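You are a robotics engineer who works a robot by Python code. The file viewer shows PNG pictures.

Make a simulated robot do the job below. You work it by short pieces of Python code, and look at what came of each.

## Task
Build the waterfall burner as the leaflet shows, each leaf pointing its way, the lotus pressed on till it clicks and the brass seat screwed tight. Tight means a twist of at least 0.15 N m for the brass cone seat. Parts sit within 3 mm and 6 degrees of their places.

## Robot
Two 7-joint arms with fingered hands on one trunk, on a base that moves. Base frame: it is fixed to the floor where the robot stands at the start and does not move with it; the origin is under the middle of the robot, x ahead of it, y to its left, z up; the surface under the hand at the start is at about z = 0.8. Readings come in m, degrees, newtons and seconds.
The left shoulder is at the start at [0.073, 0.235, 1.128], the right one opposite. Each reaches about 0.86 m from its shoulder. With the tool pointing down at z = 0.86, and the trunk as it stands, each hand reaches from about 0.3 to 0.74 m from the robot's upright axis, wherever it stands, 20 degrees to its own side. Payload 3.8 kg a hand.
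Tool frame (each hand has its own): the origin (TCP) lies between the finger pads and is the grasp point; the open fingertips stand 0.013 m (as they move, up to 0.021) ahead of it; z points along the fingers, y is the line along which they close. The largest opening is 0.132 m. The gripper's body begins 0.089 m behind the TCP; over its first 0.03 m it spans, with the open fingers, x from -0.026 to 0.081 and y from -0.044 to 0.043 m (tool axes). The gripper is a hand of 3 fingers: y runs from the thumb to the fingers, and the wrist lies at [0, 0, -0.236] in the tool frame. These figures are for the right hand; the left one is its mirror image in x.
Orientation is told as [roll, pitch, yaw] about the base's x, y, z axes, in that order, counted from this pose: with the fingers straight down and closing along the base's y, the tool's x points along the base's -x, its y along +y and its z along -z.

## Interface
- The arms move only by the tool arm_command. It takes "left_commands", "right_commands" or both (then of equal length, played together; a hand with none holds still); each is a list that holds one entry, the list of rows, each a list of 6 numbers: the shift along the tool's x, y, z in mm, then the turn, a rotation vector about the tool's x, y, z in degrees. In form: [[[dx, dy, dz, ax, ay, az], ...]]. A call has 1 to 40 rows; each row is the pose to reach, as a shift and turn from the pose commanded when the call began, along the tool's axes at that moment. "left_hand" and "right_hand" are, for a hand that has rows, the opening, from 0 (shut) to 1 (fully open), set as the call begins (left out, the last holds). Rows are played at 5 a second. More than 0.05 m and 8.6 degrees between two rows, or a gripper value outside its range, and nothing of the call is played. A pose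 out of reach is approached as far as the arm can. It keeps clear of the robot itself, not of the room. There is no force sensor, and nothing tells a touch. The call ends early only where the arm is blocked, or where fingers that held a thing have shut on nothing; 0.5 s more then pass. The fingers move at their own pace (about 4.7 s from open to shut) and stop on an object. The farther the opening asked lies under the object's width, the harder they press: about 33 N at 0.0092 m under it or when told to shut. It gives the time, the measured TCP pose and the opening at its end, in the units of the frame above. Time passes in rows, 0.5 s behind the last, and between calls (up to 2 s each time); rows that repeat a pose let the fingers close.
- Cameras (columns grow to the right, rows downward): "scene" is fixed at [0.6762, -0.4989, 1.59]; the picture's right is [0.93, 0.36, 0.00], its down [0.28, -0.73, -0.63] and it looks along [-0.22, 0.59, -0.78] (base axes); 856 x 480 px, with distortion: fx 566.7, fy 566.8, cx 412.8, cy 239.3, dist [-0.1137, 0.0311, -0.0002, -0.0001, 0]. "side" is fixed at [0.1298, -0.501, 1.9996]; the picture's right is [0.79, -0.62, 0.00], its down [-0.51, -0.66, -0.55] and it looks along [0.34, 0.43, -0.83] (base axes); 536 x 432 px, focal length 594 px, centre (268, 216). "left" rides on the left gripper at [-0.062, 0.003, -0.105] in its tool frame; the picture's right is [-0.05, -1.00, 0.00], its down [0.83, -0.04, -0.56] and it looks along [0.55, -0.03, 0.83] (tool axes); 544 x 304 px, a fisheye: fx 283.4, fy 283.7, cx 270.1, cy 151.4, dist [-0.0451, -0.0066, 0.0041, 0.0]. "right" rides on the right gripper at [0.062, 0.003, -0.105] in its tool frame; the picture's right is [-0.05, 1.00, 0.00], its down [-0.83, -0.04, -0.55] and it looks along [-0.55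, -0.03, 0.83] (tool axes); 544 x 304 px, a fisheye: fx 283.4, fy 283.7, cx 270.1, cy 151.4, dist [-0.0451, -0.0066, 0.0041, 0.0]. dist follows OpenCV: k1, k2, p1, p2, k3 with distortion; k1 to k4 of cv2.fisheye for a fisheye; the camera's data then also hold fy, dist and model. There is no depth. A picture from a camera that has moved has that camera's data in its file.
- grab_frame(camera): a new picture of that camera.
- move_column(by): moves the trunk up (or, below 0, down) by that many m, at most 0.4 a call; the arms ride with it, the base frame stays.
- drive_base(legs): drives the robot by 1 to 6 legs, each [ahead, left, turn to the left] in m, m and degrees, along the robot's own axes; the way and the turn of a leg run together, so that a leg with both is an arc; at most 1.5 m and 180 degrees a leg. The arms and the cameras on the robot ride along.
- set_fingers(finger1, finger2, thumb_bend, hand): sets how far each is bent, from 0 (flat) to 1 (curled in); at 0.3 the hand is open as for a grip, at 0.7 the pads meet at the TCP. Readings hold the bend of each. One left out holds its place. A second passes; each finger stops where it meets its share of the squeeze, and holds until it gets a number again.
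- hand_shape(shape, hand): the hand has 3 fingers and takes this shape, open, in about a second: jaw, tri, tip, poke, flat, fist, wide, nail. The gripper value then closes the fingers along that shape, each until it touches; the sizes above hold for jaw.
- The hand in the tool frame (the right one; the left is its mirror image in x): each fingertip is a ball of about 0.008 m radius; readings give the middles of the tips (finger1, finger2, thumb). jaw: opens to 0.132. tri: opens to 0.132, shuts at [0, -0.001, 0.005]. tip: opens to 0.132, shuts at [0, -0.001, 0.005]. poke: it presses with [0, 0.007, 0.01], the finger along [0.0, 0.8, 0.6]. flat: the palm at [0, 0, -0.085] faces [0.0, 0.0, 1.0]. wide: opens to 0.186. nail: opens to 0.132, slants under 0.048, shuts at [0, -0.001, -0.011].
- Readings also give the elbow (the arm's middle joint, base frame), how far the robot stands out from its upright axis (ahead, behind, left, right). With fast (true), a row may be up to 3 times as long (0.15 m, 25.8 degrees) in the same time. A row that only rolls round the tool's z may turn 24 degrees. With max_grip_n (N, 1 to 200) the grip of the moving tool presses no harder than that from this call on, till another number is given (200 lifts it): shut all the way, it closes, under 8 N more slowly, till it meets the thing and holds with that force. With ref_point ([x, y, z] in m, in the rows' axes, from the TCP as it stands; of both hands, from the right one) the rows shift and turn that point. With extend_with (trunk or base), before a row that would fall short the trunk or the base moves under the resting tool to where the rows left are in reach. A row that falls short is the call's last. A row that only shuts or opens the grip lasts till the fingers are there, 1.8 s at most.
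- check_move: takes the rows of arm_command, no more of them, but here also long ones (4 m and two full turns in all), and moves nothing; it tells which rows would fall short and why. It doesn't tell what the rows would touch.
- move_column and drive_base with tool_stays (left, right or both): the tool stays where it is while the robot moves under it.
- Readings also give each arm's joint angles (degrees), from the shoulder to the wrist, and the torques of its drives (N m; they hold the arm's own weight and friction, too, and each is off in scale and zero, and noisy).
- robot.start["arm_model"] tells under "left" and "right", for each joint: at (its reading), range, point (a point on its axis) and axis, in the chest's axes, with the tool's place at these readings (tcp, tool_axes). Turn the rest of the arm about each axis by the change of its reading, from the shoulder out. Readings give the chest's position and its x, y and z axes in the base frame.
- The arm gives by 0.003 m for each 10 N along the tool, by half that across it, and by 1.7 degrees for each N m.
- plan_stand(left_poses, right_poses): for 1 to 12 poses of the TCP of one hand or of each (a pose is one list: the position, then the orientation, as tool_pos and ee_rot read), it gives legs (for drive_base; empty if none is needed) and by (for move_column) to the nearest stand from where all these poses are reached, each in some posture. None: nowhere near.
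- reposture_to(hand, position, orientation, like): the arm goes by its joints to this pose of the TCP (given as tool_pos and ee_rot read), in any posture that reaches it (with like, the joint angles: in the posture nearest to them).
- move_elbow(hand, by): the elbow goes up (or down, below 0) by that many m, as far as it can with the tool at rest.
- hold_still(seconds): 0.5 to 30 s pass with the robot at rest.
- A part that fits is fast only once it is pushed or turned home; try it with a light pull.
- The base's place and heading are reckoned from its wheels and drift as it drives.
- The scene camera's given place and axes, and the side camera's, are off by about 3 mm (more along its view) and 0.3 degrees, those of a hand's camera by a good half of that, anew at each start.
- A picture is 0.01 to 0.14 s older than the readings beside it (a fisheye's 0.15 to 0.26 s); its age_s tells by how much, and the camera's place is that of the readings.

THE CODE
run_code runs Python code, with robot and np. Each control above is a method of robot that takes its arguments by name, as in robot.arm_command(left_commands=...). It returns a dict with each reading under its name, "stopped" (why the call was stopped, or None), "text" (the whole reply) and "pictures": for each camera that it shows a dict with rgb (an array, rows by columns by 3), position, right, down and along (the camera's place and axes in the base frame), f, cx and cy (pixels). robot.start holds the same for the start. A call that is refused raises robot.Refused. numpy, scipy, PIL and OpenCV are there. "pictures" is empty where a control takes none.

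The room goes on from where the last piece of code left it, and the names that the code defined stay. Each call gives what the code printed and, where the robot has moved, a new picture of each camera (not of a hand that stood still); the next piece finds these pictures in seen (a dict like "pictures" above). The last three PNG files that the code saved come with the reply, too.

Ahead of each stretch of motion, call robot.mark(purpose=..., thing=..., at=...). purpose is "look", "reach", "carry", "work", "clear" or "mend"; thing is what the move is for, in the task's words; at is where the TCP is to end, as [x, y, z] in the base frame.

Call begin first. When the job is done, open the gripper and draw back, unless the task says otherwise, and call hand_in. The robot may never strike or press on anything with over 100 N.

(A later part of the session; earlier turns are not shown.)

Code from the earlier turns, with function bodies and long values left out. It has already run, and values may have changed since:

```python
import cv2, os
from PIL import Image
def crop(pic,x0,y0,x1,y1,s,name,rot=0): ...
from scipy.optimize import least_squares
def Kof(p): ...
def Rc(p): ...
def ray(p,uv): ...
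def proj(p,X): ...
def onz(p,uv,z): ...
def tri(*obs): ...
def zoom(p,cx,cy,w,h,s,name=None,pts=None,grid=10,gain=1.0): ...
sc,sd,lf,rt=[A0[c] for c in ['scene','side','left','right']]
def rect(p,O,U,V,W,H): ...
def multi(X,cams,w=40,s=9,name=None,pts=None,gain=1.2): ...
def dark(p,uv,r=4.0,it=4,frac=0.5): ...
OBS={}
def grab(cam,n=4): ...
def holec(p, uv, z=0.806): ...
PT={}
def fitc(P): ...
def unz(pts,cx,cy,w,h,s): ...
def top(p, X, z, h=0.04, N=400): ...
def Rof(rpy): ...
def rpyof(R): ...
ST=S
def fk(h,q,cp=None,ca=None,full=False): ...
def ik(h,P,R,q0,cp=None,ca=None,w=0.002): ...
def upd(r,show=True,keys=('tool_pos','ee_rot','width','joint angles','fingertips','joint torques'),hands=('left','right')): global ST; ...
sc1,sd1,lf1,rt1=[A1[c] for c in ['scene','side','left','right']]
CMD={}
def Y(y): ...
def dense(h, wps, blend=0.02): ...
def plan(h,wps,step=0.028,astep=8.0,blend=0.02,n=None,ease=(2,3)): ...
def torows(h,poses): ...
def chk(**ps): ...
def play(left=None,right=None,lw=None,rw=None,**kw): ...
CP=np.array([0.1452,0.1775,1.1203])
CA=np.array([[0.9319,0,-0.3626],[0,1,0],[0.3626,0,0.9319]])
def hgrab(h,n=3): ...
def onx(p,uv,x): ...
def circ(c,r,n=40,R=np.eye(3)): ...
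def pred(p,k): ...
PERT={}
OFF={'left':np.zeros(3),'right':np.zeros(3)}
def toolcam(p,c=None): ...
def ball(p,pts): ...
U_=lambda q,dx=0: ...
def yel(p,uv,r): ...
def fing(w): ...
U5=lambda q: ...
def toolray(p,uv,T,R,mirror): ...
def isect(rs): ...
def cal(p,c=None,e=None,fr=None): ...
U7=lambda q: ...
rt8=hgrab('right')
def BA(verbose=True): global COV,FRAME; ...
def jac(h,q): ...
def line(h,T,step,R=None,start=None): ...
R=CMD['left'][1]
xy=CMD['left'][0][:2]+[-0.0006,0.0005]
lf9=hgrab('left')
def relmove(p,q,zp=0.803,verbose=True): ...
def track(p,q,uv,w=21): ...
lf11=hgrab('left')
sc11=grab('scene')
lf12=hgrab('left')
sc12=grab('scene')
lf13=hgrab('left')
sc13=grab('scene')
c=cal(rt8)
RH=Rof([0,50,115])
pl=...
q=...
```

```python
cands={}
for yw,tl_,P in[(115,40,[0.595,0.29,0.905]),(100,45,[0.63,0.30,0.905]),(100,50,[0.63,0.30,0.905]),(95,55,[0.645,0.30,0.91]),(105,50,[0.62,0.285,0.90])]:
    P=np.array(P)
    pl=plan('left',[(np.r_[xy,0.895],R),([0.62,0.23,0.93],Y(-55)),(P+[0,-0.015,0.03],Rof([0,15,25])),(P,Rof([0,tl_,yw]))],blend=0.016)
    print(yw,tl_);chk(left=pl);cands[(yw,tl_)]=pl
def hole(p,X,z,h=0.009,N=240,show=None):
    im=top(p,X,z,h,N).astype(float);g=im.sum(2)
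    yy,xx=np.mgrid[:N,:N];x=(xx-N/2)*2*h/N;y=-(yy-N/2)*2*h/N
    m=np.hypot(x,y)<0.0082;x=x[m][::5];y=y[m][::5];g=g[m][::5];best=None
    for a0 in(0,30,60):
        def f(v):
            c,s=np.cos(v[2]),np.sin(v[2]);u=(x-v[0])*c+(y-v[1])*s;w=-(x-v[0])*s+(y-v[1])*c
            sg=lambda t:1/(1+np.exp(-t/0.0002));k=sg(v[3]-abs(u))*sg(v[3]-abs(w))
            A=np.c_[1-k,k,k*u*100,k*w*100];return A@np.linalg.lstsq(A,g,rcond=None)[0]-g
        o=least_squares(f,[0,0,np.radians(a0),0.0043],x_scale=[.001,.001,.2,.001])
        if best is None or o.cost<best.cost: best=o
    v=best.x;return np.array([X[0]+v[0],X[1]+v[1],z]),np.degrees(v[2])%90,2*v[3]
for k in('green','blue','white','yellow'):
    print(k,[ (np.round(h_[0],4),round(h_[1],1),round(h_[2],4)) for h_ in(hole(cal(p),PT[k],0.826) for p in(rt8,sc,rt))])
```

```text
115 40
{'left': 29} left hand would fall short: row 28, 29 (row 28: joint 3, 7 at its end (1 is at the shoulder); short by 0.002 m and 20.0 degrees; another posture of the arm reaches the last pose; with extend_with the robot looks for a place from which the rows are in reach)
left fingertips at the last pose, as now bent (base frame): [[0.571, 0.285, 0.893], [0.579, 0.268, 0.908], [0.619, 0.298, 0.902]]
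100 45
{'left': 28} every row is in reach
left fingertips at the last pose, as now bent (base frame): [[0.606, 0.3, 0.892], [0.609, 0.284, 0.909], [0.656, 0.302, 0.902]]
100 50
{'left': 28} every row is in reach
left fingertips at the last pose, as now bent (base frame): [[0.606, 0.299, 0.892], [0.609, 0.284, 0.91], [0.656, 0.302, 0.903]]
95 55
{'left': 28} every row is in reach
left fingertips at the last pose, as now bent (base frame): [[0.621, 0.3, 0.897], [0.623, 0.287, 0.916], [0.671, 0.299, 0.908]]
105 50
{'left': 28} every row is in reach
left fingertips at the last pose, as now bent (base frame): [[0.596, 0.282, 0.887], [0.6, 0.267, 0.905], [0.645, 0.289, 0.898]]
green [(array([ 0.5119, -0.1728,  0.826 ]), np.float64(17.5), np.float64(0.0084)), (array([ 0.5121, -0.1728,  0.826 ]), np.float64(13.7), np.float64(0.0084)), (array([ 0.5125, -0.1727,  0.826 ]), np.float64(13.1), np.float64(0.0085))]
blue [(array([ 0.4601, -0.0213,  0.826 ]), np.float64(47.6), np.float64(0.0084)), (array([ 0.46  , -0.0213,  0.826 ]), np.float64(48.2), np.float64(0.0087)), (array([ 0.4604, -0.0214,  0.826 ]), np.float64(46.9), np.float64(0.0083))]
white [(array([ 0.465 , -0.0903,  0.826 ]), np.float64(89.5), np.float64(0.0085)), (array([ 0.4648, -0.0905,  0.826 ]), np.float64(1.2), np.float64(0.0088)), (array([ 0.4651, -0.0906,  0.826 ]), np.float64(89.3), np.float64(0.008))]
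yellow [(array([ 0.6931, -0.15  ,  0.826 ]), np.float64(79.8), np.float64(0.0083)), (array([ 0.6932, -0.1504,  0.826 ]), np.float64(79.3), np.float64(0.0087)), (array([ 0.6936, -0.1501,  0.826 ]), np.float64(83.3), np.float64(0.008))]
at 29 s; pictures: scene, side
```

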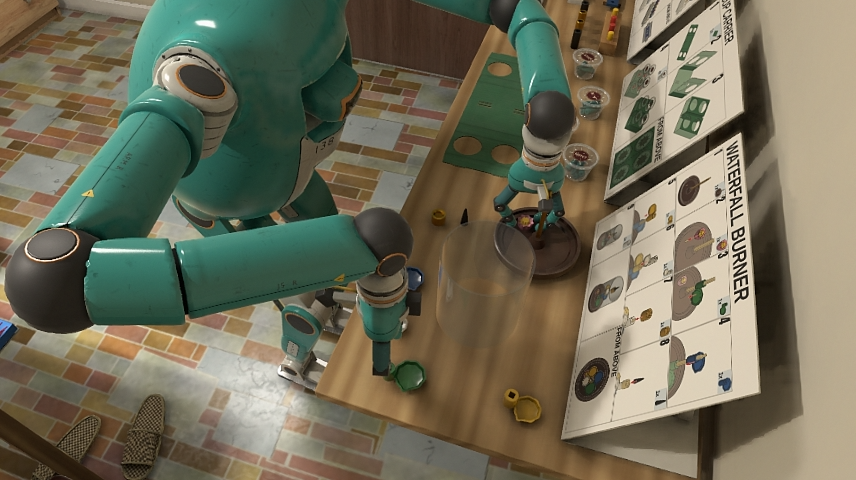

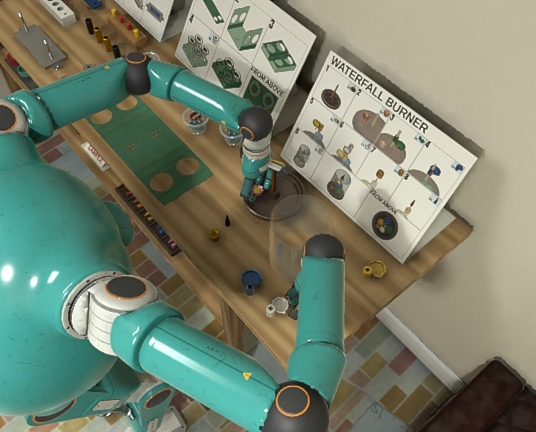

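```python
pl=cands[(100,50)]
pl=[(np.r_[xy+[0.0008,0.0002],0.8325],R)]+[(p+[0.0008,0.0002,0]*np.array(i<3),R_) for i,(p,R_) in enumerate(pl)]
robot.mark(purpose='clear',thing='lotus',at=pl[-1][0].tolist())
r=play(left=pl)
rt9=hgrab('right');hg=hole(cal(rt9),PT['green'],0.8252);print(hg)
if not r['stopped'] and np.linalg.norm(hg[0]-PT['green'])<0.003:
    R=Y(14);T=np.r_[hg[0][:2],0.8252]-R@np.array([0,0.0024,0])
    pr=plan('right',[(T+[0,0,0.03],R),(T,R)],step=0.014);pr.append(pr[-1])
    robot.mark(purpose='reach',thing='green leaf',at=T.tolist())
    r=play(right=pr,rw=0.030/0.132)
    rt10=hgrab('right');lf14=hgrab('left')
    zoom(rt10,272,140,200,160,6,'a.png',gain=1.6,grid=10)
    zoom(lf14,272,152,544,304,3,'b.png',grid=20,pts=proj(cal(lf14),[PT[k] for k in('rodtip','peg','seat','conetip')]))
```

```text
t 34.8 stopped None
left tool_pos=[0.6313, 0.2996, 0.9041] ee_rot=[0.3, 50.2, 100.5] width=0.0327 joint angles=[66.4, 71.8, -45.8, 105.9, -67.1, 50.0, 44.7] fingertips=[[-0.0114, 0.0243, 0.0046], [0.0126, 0.024, 0.0043], [0.0001, -0.0262, 0.0041]] joint torques=[9.06, 10.0, 5.42, 0.92, 0.38, -0.81, 0.01]
left cmd [0.63  0.3   0.905] err [ 1.3 -0.4 -0.9] [nan nan nan] fk [-1.  -1.1 -2. ] rot [-0.23  0.15  0.27] chest [0.1469, 0.178, 1.1205]
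(array([ 0.5117, -0.1736,  0.8252]), np.float64(17.68686891785915), np.float64(0.008365742379695543))
t 36.7 stopped None
right tool_pos=[0.5129, -0.1758, 0.8256] ee_rot=[-0.1, -0.2, 14.2] width=0.029 joint angles=[76.5, 96.2, -70.1, 123.1, 88.3, -69.9, -56.8] fingertips=[[0.0116, 0.0223, 0.0061], [-0.0119, 0.0242, 0.006], [-0.0001, -0.0242, 0.0037]] joint torques=[8.08, 7.05, 5.21, 0.18, 0.05, 0.05, 0.07]
right cmd [ 0.5123 -0.1759  0.8252] err [0.6 0.1 0.4] [nan nan nan] fk [-0.8  0.6 -0.3] rot [-0.05 -0.22  0.2 ] chest [0.1469, 0.178, 1.1205]
at 37 s; pictures: scene, right, left, side, a.png, b.png
```

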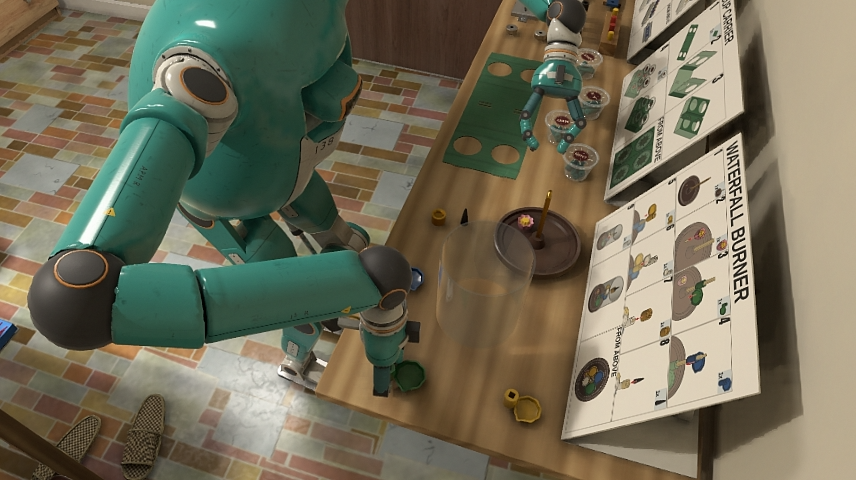

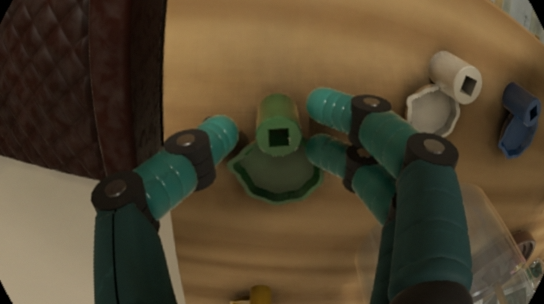

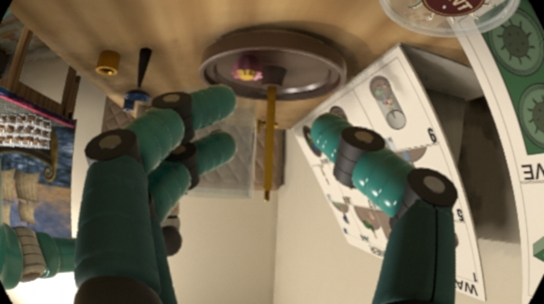

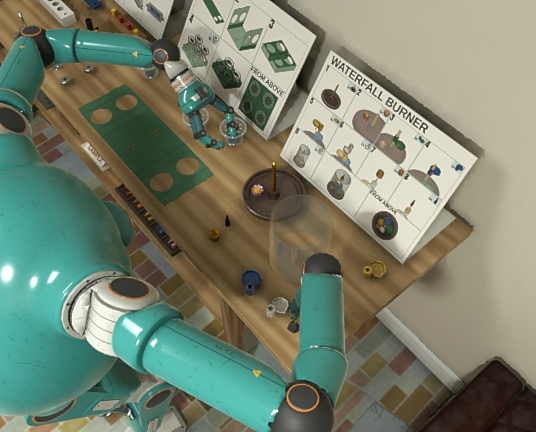

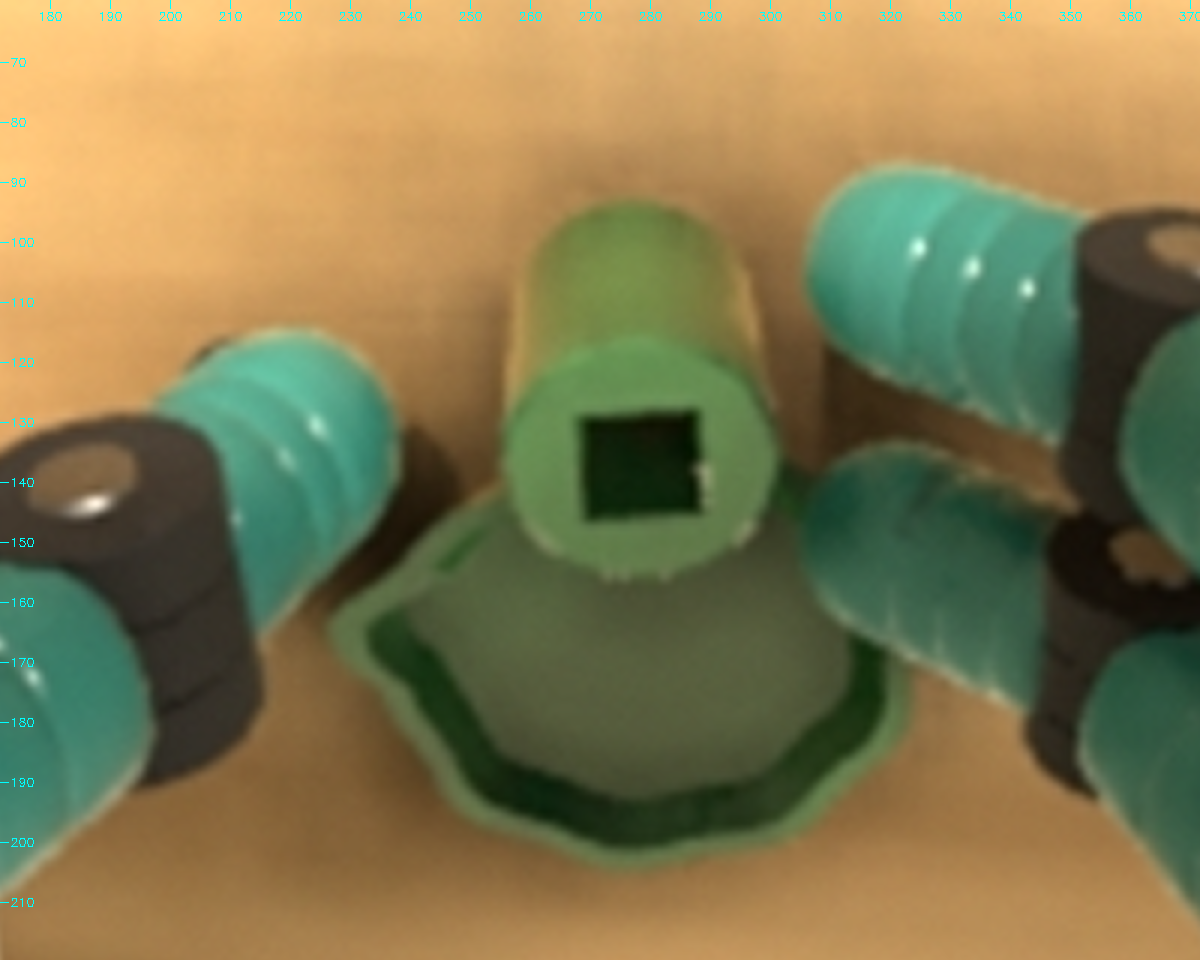

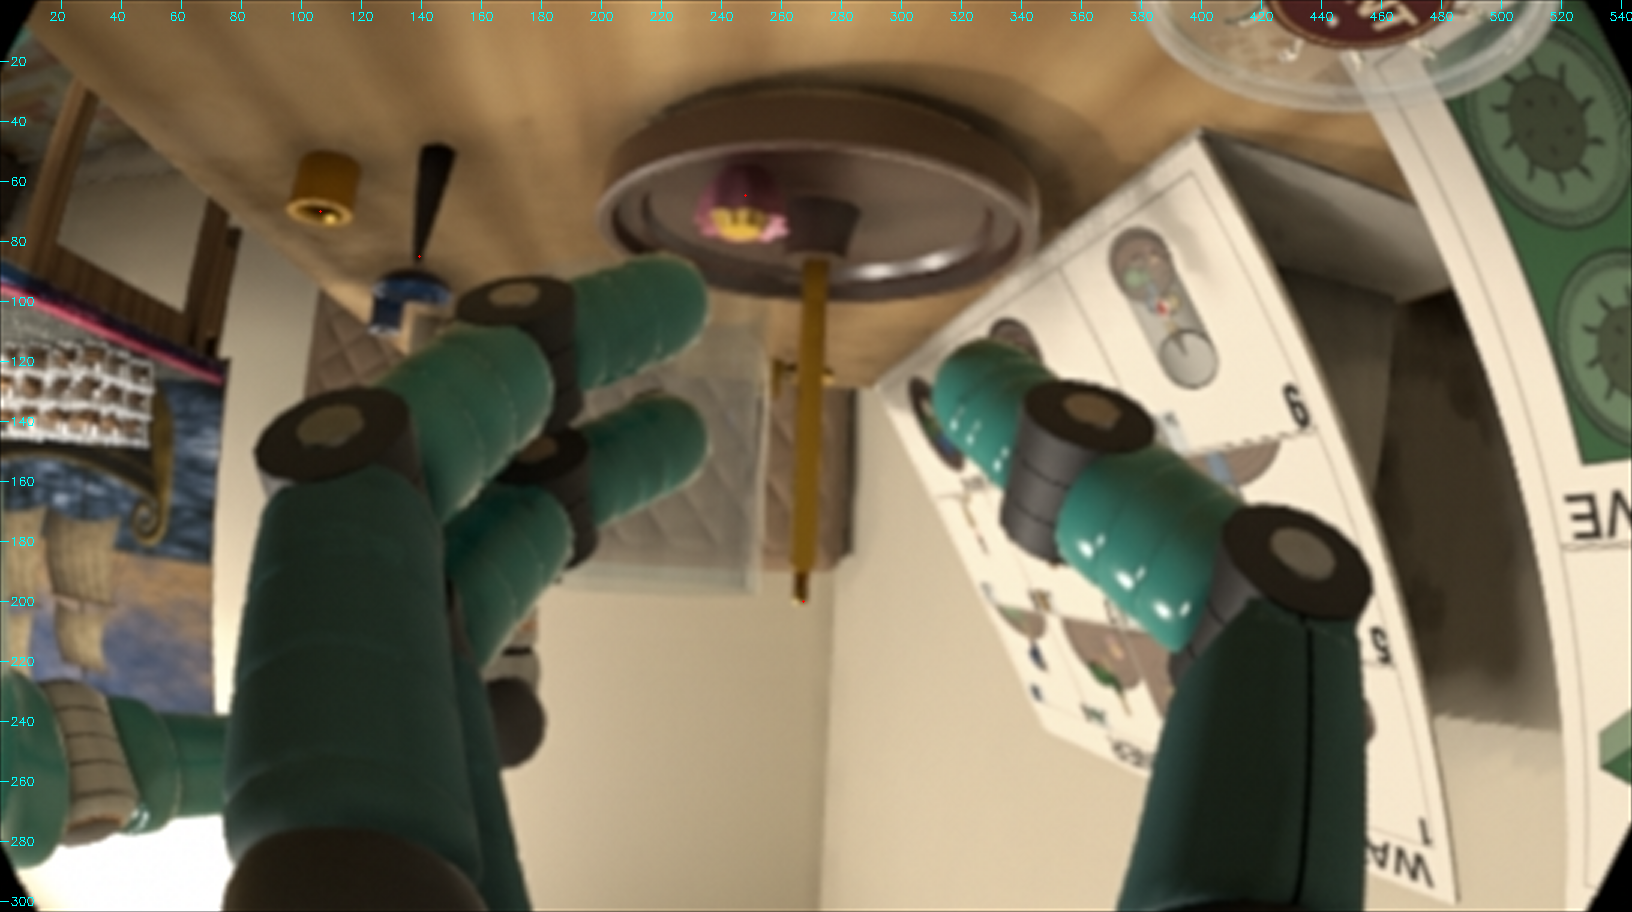

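```python
def hole(p,X,z,h=0.009,N=180):
    # centre, direction, side of the square hole from its edges
    for it in range(2):
        g=cv2.GaussianBlur(top(p,X,z,h,N).astype(np.float32).sum(2),(0,0),1.5)
        yy,xx=np.mgrid[:N,:N];rr=np.hypot(xx-N/2,yy-N/2)*2*h/N
        lo=np.percentile(g[rr<0.003],50);hi=np.percentile(g[(rr>0.0065)&(rr<0.0085)],50)
        n,l=cv2.connectedComponents((g<lo+(hi-lo)*0.55).astype(np.uint8));i=np.bincount(l[(rr<0.003)&(l>0)]).argmax()
        cs=max(cv2.findContours((l==i).astype(np.uint8),cv2.RETR_EXTERNAL,cv2.CHAIN_APPROX_NONE)[0],key=len)[:,0]
        x=(cs[:,0]-N/2)*2*h/N;y=-(cs[:,1]-N/2)*2*h/N;best=None
        for a0 in(0,30,60):
            def f(v):
                c,s=np.cos(v[2]),np.sin(v[2]);u=(x-v[0])*c+(y-v[1])*s;w=-(x-v[0])*s+(y-v[1])*c
                return np.maximum(abs(u)-v[3],abs(w)-v[4])*1000
            o=least_squares(f,[x.mean(),y.mean(),np.radians(a0),.0042,.0042],x_scale=[.001,.001,.2,.001,.001],loss='soft_l1',f_scale=0.1)
            if best is None or o.cost<best.cost: best=o
        v=best.x;X=np.array([X[0]+v[0],X[1]+v[1],z])
    return X,round(np.degrees(v[2])%90,1),np.round(2*v[3:],4)
print(hole(cal(rt9),PT['green'],0.8252),hole(cal(rt10),PT['green'],0.8252))
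rt10['stale']=0.0003
for k in('green','white','blue'): OBS[k].append((rt10,proj(cal(rt10),hole(cal(rt10),PT[k],0.8255)[0])))
OBS['seat'].append((lf14,(106.3,70)))
BA(['green','white','blue','yellow','seat','h1'])
R=CMD['right'][1];print('hub top in tool',R.T@(PT['green']-CMD['right'][0]-PERT[id(rt10)][:3]))
def zl(p,cx,cy,w,h,s,name=None,**k):
    a=zoom(p,cx,cy,w,h,s,**k)
    if name: Image.fromarray(a).save(name)
    return a
Image.fromarray(np.hstack([zoom(lf14,268,190,40,50,14,grid=5),zoom(lf14,260,68,70,50,14,grid=5,gain=1.8)])).save('a.png')
```

```text
(array([ 0.5117, -0.1736,  0.8252]), np.float64(17.4), array([0.0087, 0.0081])) (array([ 0.5121, -0.1734,  0.8252]), np.float64(14.7), array([0.0085, 0.0087]))
cost 35.470230367619095
scene [-0.1  6.2 -4. ] [ 0.02  0.06 -0.07]
side [ 1.   1.9 -1.9] [ 0.23 -0.12  0.09]
left [-1.7  0.6  0.9] [ 0.12  0.03 -0.07]
right [-0.9 -0.9 -0.1] [0.2  0.03 0.03]
off [ 0.   1.  -0.2  0.4  0.6  0.3  0.7 -2.   1.5]
[('r', 0, [-0.1, 0.0, 0.7]), ('l', 0, [0.1, 0.3, 0.0]), ('r', 0.004, [0.2, 1.4, 0.6]), ('r', 0, [0.5, 0.6, 0.5]), ('r', 0.0003, [0.3, 0.7, -0.0]), ('l', 0.006, [0.8, 4.4, 2.4]), ('l', 0, [-0.1, 1.0, -0.2]), ('l', 0, [0.1, 1.1, -0.3]), ('l', 0.005, [-0.8, 0.7, -1.3]), ('r', 0.002, [0.6, 2.3, 0.1]), ('l', 0.002, [0.6, 1.4, -0.1]), ('l', 0.003, [1.4, 0.3, 2.1]), ('l', 0.003, [0.3, 0.7, -0.1]), ('l', 0.003, [-1.0, 1.7, -0.2])]
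green [ 0.5122 -0.1727  0.8253] [0.6 0.6 0.8] [0.2, 0.2, 0.2, 0.1, 0.0, 0.1, 0.2]
white [ 0.4649 -0.0905  0.8259] [0.6 0.6 0.8] [0.2, 0.1, 0.0, 0.1, 0.0, 0.0, 0.1]
blue [ 0.4602 -0.0215  0.8258] [0.5 0.6 0.8] [0.1, 0.1, 0.2, 0.1, 0.0, 0.1, 0.1]
yellow [ 0.6935 -0.1499  0.8256] [0.8 0.6 1. ] [0.2, 0.1, 0.2, 0.0, 0.1]
seat [0.4795 0.1429 0.8193] [0.5 0.6 0.7] [0.1, 0.2, 0.1, 0.1, 0.1, 0.0, 0.1]
h1 [0.4677 0.3581 0.8008] [0.7 0.8 1. ] [0.1, 0.1, 0.1, 0.1, 0.1, 0.0, 0.1, 0.1]
hub top in tool [-0.0002  0.0026 -0.0001]
at 37 s; pictures: a.png
```

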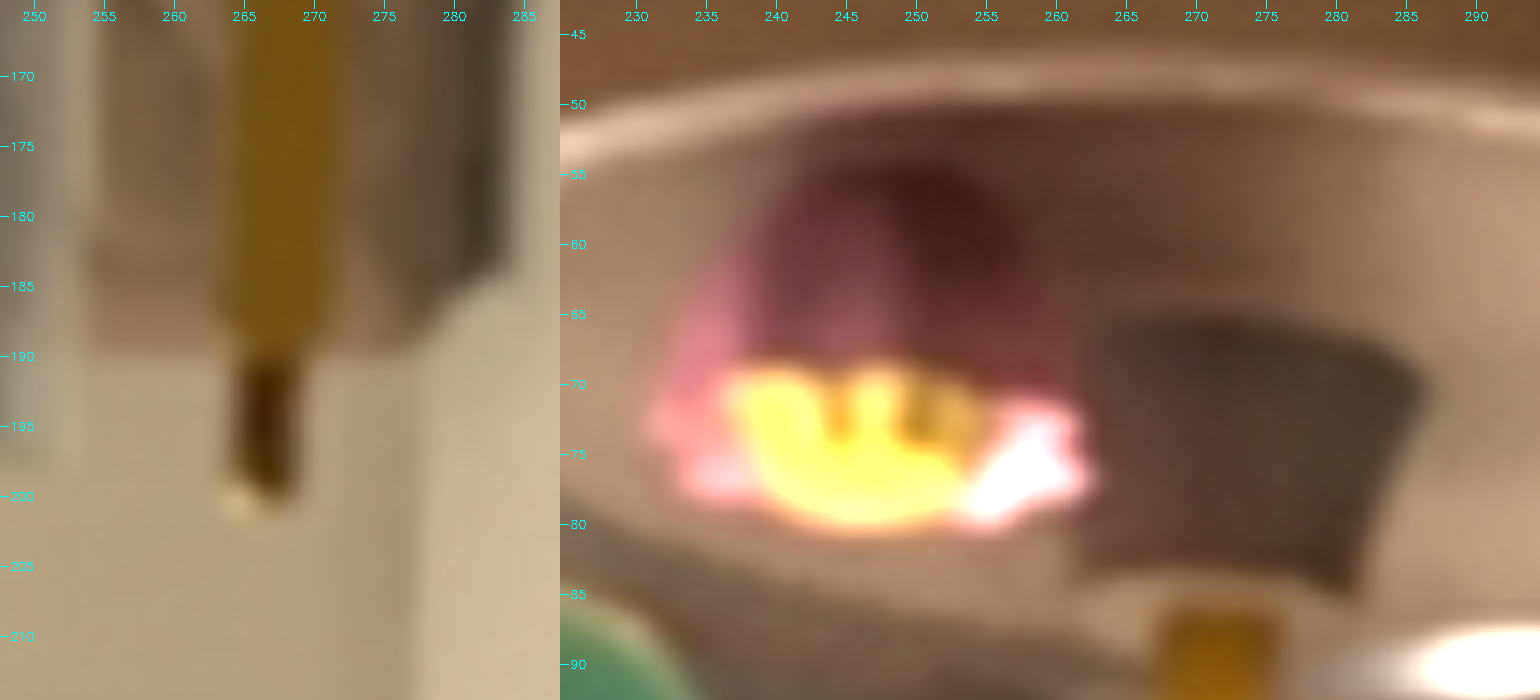

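```python
T,R=CMD['right']
r=play(right=[(T,R)]*2,rw=0.0,max_grip_n=14)
rt11=hgrab('right');print(hole(cal(rt11),PT['green'],0.8252))
zoom(rt11,272,140,200,160,6,'a.png',gain=1.6,grid=10)
ROD=np.array([0.6600,0.1483,0.9435]);RY=2.0
Rg=Y(RY-90-0.5);Tg=np.r_[ROD[:2],0.995]-Rg@np.array([0,0.0024,0])-OFF['right']
pr=plan('right',[(T+[0,0,0.06],R),([0.52,-0.15,1.005],Y(-18)),([0.63,0.08,1.01],Y(-70)),(Tg,Rg)],blend=0.025)
chk(right=pr);print(np.array([p for p,_ in pr]))
```

```text
t 38.1 stopped None
right tool_pos=[0.5128, -0.1759, 0.8257] ee_rot=[-0.1, -0.2, 14.2] width=0.0093 joint angles=[76.5, 96.2, -70.1, 123.1, 88.3, -70.0, -56.8] fingertips=[[0.0119, 0.0119, 0.0041], [-0.0117, 0.0136, 0.006], [-0.0003, -0.0139, 0.0042]] joint torques=[8.07, 7.02, 5.21, -0.14, 0.17, 0.04, -0.01]
right cmd [ 0.5123 -0.1759  0.8252] err [0.5 0.  0.5] [nan nan nan] fk [-1.1  0.3 -0.3] rot [-0.05 -0.22  0.2 ] chest [0.1469, 0.1779, 1.1205]
(array([ 0.5124, -0.1745,  0.8252]), np.float64(16.7), array([0.0087, 0.0086]))
{'right': 21} every row is in reach
right fingertips at the last pose, as now bent (base frame): [[0.67, 0.161, 0.99], [0.671, 0.137, 0.989], [0.644, 0.148, 0.991]]
[[ 0.5123 -0.1759  0.8343]
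 [ 0.5123 -0.1759  0.8526]
 [ 0.5125 -0.1753  0.8799]
 [ 0.5137 -0.1712  0.907 ]
 [ 0.5154 -0.1654  0.9337]
 [ 0.5171 -0.1597  0.9604]
 [ 0.519  -0.1535  0.987 ]
 [ 0.5263 -0.1369  1.0045]
 [ 0.5381 -0.1122  1.0058]
 [ 0.5499 -0.0875  1.0064]
 [ 0.5617 -0.0628  1.0069]
 [ 0.5735 -0.0381  1.0074]
 [ 0.5853 -0.0134  1.008 ]
 [ 0.5971  0.0112  1.0085]
 [ 0.6089  0.0359  1.009 ]
 [ 0.6207  0.0606  1.0095]
 [ 0.632   0.0855  1.0082]
 [ 0.6422  0.1104  1.0031]
 [ 0.6497  0.129   0.9989]
 [ 0.6547  0.1415  0.9961]
 [ 0.6572  0.1477  0.9947]]
at 38 s; pictures: scene, right, side, a.png
```

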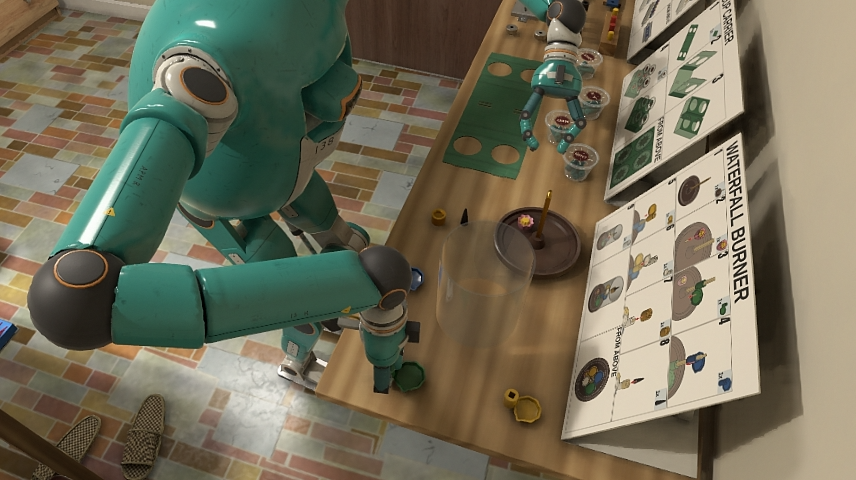

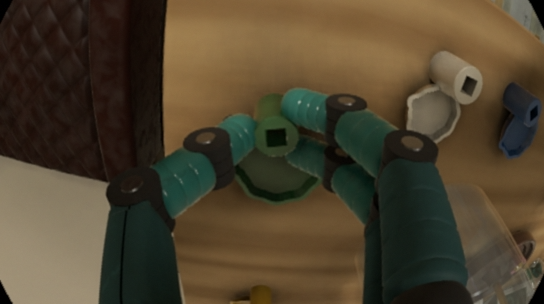

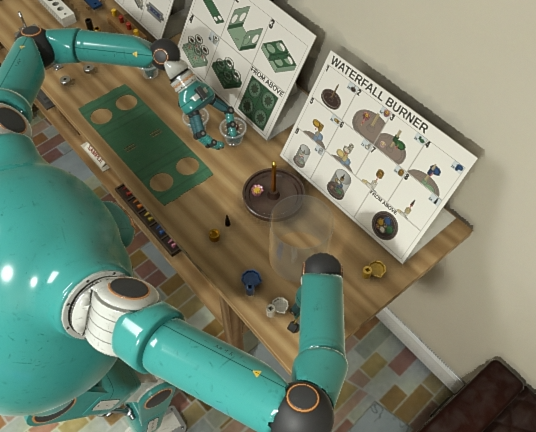

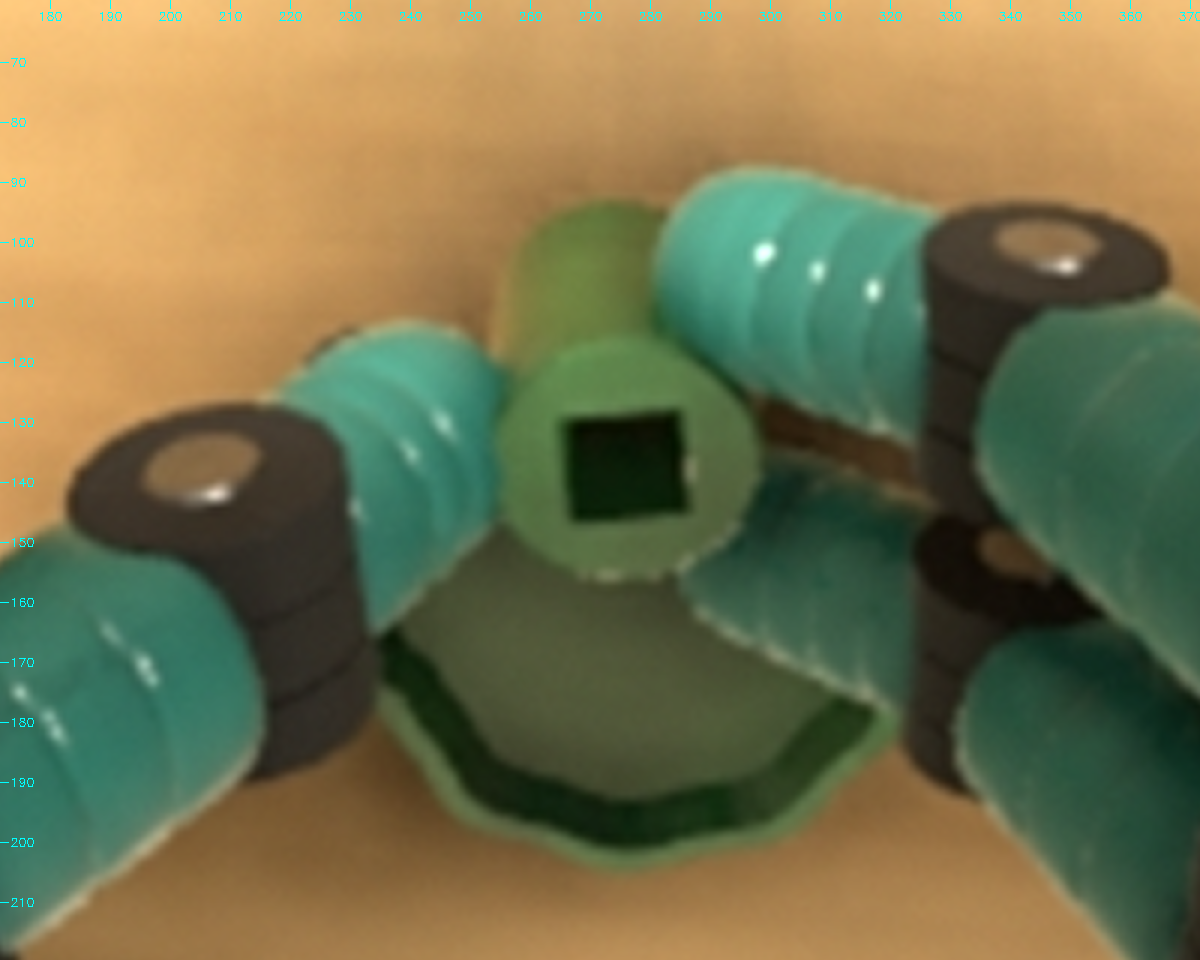

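```python
Rg=Y(RY-90-2.3);Tg=np.r_[ROD[:2],0.995]-Rg@np.array([0,0.0014,0])-OFF['right']
pr=plan('right',[(T+[0,0,0.06],R),([0.52,-0.15,1.005],Y(-18)),([0.63,0.08,1.01],Y(-70)),(Tg,Rg)],blend=0.025);pr.append(pr[-1])
robot.mark(purpose='carry',thing='green leaf',at=Tg.tolist())
r=play(right=pr)
rt12=hgrab('right');lf15=hgrab('left');sc15=grab('scene');sd15=grab('side')
zoom(rt12,272,125,200,170,6,'a.png',gain=1.5,grid=10)
Image.fromarray(np.hstack([zoom(lf15,268,220,80,80,8,grid=10),multi(ROD+[0,0,0.02],[cal(sc15),cal(sd15)],64,10)])).save('b.png')
```

```text
t 42.7 stopped None
right tool_pos=[0.6598, 0.1488, 0.9951] ee_rot=[0.1, -0.1, -90.4] width=0.0092 joint angles=[117.2, 39.5, -72.4, 77.6, 99.3, -96.6, 64.9] fingertips=[[0.0119, 0.0119, 0.0041], [-0.0125, 0.0125, 0.0066], [-0.0003, -0.0139, 0.0042]] joint torques=[17.59, 4.39, 6.39, -0.36, 0.14, 0.04, -0.03]
right cmd [0.6582 0.1477 0.9947] err [1.6 1.1 0.4] [nan nan nan] fk [0.4 1.5 2.1] rot [-0.1 -0.1 -0.1] chest [0.1461, 0.1786, 1.1196]
at 43 s; pictures: scene, right, side, a.png, b.png
```

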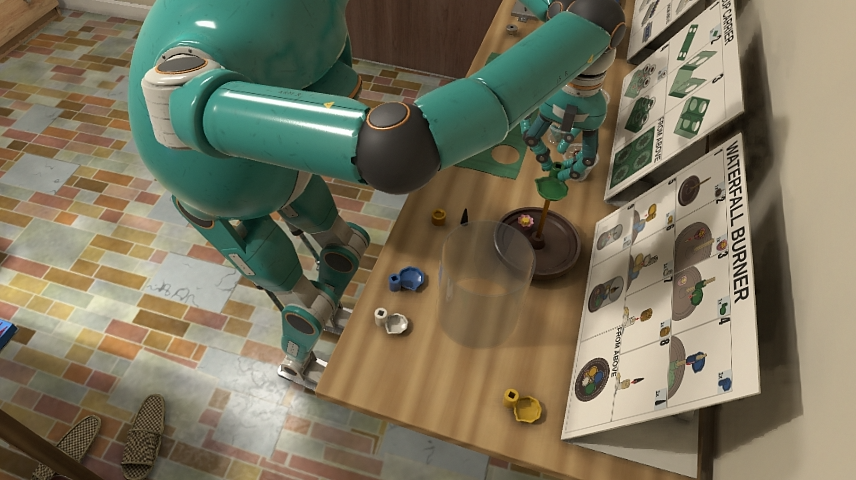

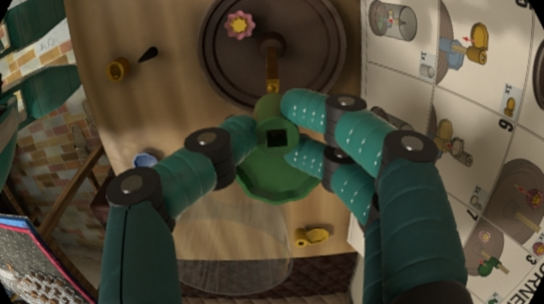

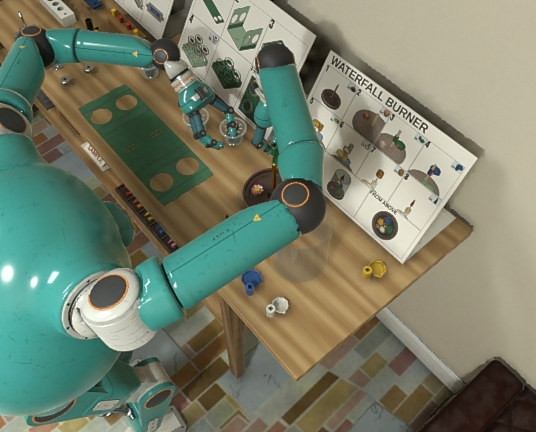

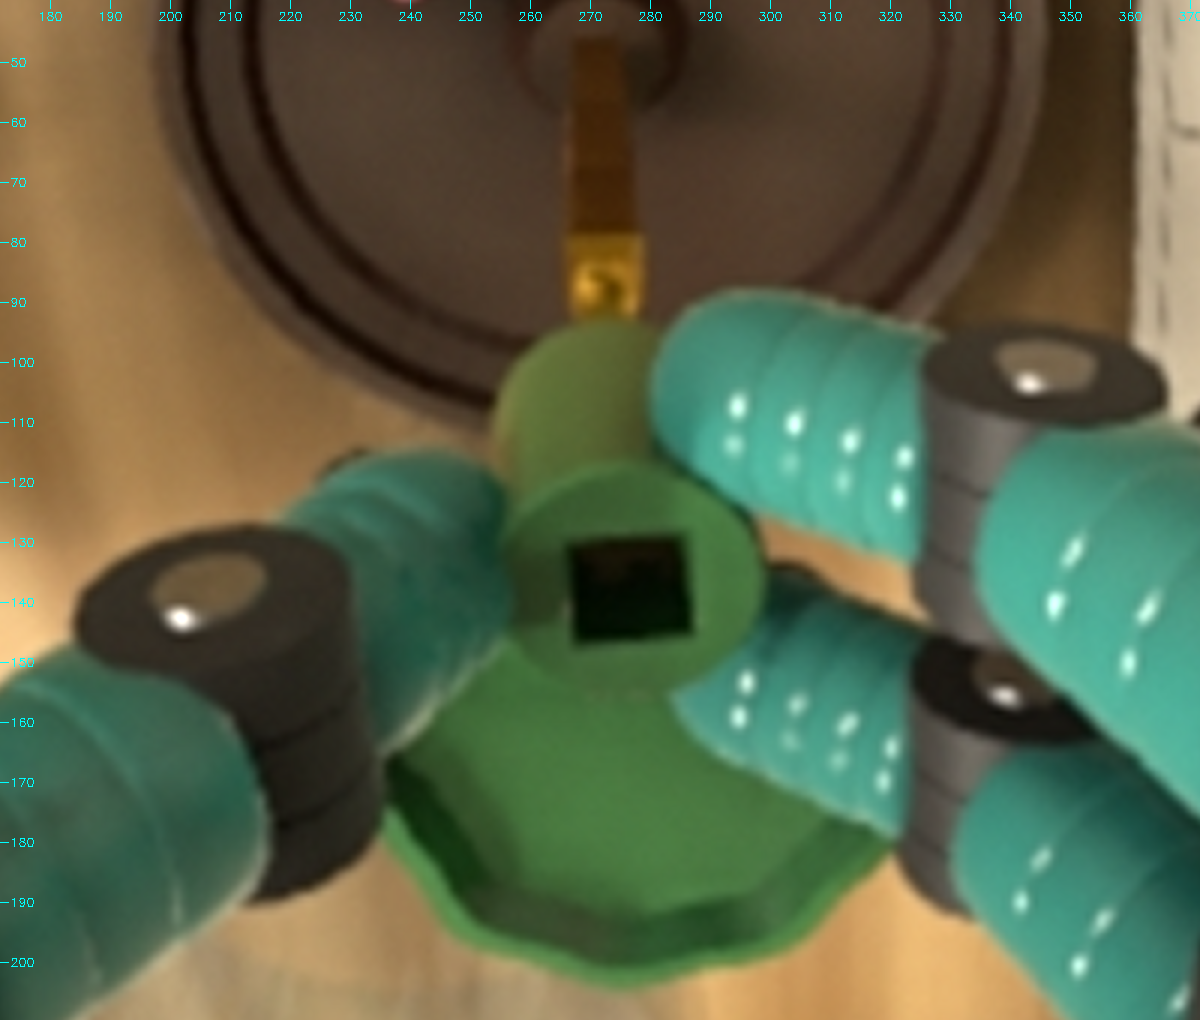

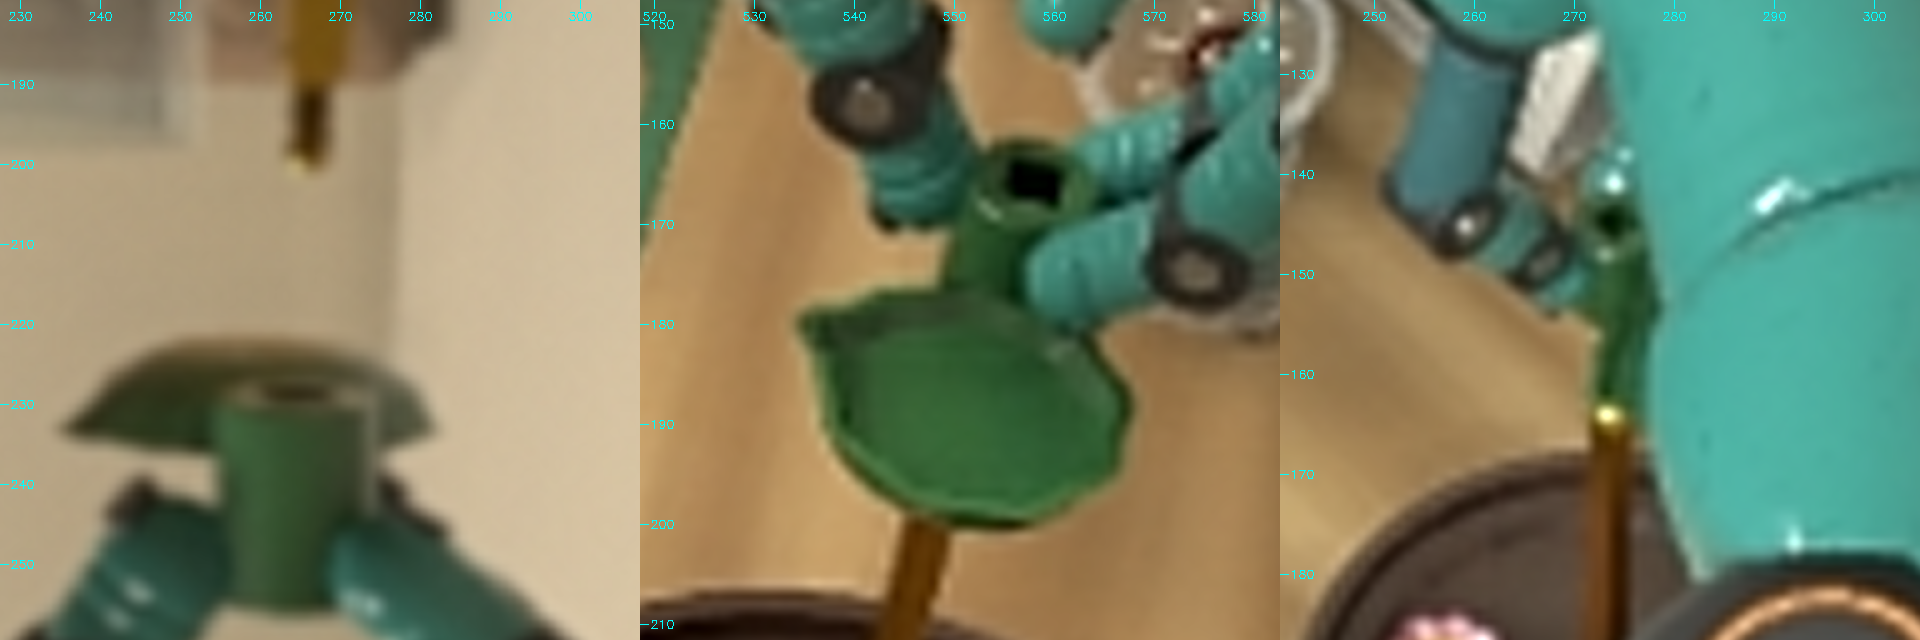

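```python
c12=cal(rt12);cl=cal(lf15)
hg=hole(c12,CMD['right'][0]+[0.0014,0,0],CMD['right'][0][2]);print(hg)
OBS['g_top']=[(rt12,proj(c12,hg[0])),(sc15,dark(sc15,(558,165.5),4.2)),(sd15,dark(sd15,(273.6,144.5),2.6))]
print('dish shift px',track(sc,sc15,[(537,243),(570,225),(550,272)],13),track(sd1,sd15,[(273,194),(250,180),(295,178)],11))
zoom(rt12,135,62,70,50,14,'a.png',gain=1.5,pts=proj(c12,[PT[k] for k in('seat','conetip','conebase')]))
zoom(rt12,262,55,90,90,11,'b.png',gain=2)
def onplane_y(p,uv,y):
    d=ray(p,uv);return p['position']+d*(y-p['position'][1])/d[1]
for n,uv in(('tip',(265.9,201)),('stud base',(266.5,190)),('shoulder',(266.7,186.5)),('hub bottom',(264.4,228.5)),('hub mid',(263.9,239)),('boss top',(271.3,87))): print(n,onplane_y(cl,uv,0.148))
print(onz(c12,[(266.2,78.8),(278.8,78.5)],0.930))
```

```text
(array([0.6595, 0.147 , 0.9947]), np.float64(3.1), array([0.0086, 0.0087]))
dish shift px [[ -0.741    0.3289]
 [  0.0606   0.3685]
 [ 24.0153 -10.8752]] [[-7.6136 -1.1605]
 [-0.3437  0.7904]
 [50.5737  0.296 ]]
tip [0.6588 0.148  0.9445]
stud base [0.659  0.148  0.9338]
shoulder [0.659  0.148  0.9304]
hub bottom [0.6585 0.148  0.9717]
hub mid [0.6584 0.148  0.9823]
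boss top [0.6594 0.148  0.8304]
[[0.6547 0.1515 0.93  ]
 [0.6626 0.1513 0.93  ]]
at 43 s; pictures: a.png, b.png
```

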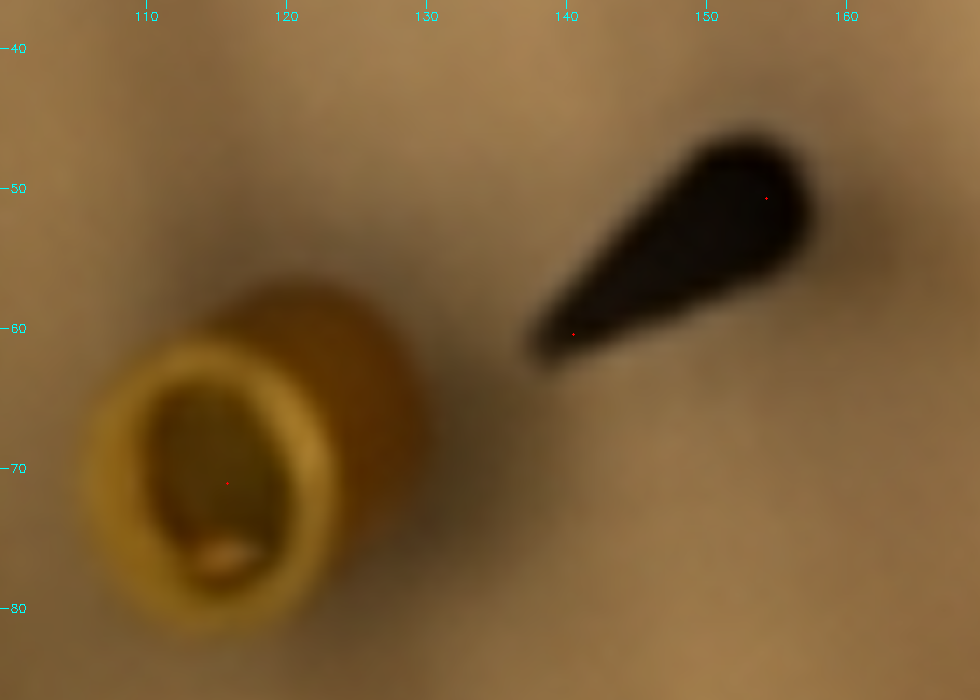

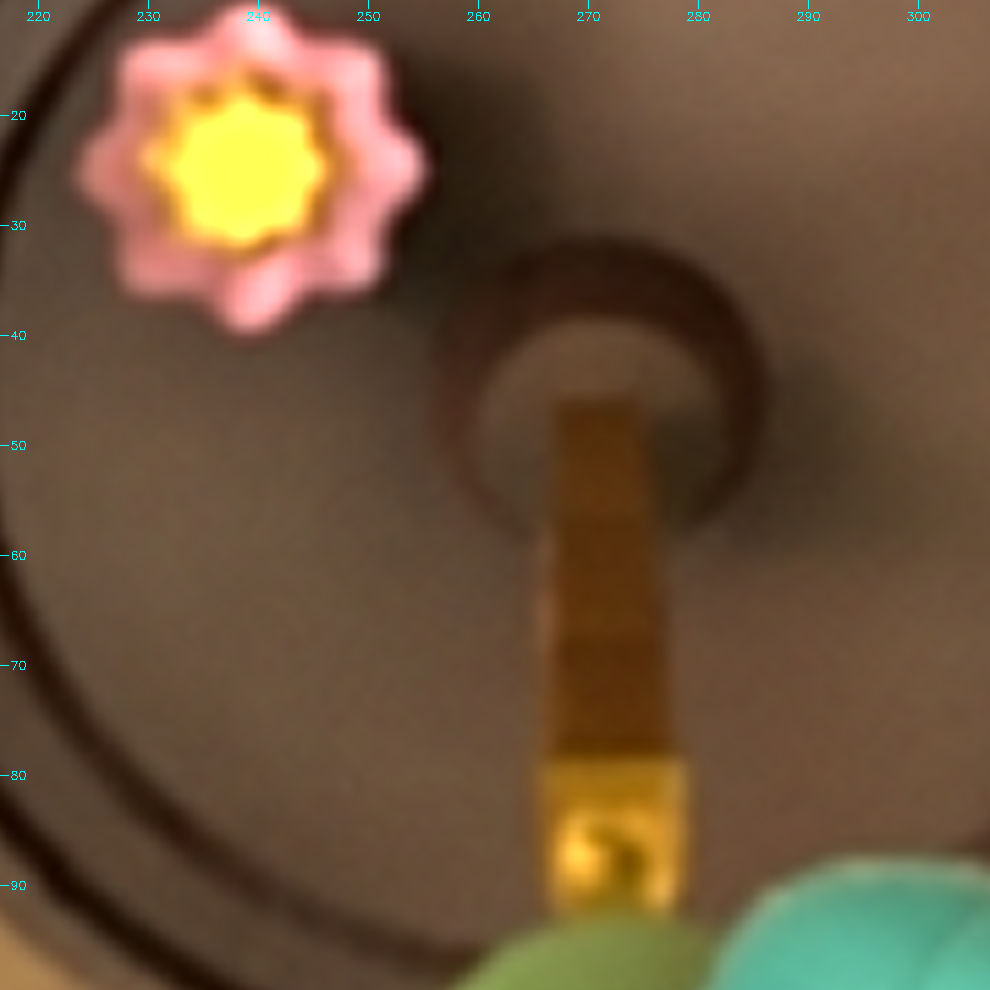

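```python
Lo=onz(c12,(238.6,25),0.830);Bo=onz(c12,(270.9,49.6),0.828);print(Lo,Bo,np.degrees(np.arctan2(*(Lo-Bo)[[1,0]]))-135,np.linalg.norm((Lo-Bo)[:2]))
RY=np.degrees(np.arctan2(*(Lo-Bo)[[1,0]]))-135
Rg=Y(-90.3+RY-3.1);xy=CMD['right'][0][:2]+[-0.0002,0.0]
pr=[(np.r_[xy,z],Rg) for z in(.991,.984,.977,.972,.968,.964,.961,.958,.955,.952,.949,.949)]
robot.mark(purpose='carry',thing='green leaf',at=[*xy.tolist(),0.862])
r=play(right=pr)
rt13=hgrab('right');lf16=hgrab('left')
print(hole(cal(rt13),CMD['right'][0]+[0.0014,0,0],CMD['right'][0][2]),track(rt12,rt13,[(276,138),(276,198)],25))
Image.fromarray(np.hstack([zoom(rt13,272,125,160,160,5,gain=1.5),zoom(lf16,268,190,100,100,8,grid=10)])).save('a.png')
```

```text
[0.6286 0.1739 0.83  ] [0.6575 0.1463 0.828 ] 1.3022323899192543 0.03989484247516026
t 45.2 stopped None
right tool_pos=[0.6599, 0.1496, 0.9505] ee_rot=[0.2, -0.1, -92.0] width=0.0092 joint angles=[113.7, 39.6, -75.0, 80.3, 97.0, -92.0, 67.6] fingertips=[[0.0119, 0.0119, 0.0041], [-0.0125, 0.0125, 0.0066], [-0.0003, -0.0139, 0.0042]] joint torques=[17.3, 4.14, 6.14, -0.57, 0.21, 0.29, 0.06]
right cmd [0.658  0.1477 0.949 ] err [1.9 1.9 1.5] [nan nan nan] fk [-0.3  0.   2.1] rot [-0.11 -0.2   0.1 ] chest [0.1465, 0.1775, 1.1206]
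(array([0.6598, 0.1469, 0.949 ]), np.float64(1.2), array([0.0089, 0.0087])) [[ 0.1543 -0.1489]
 [ 4.0982  1.5919]]
at 45 s; pictures: scene, right, side, a.png
```

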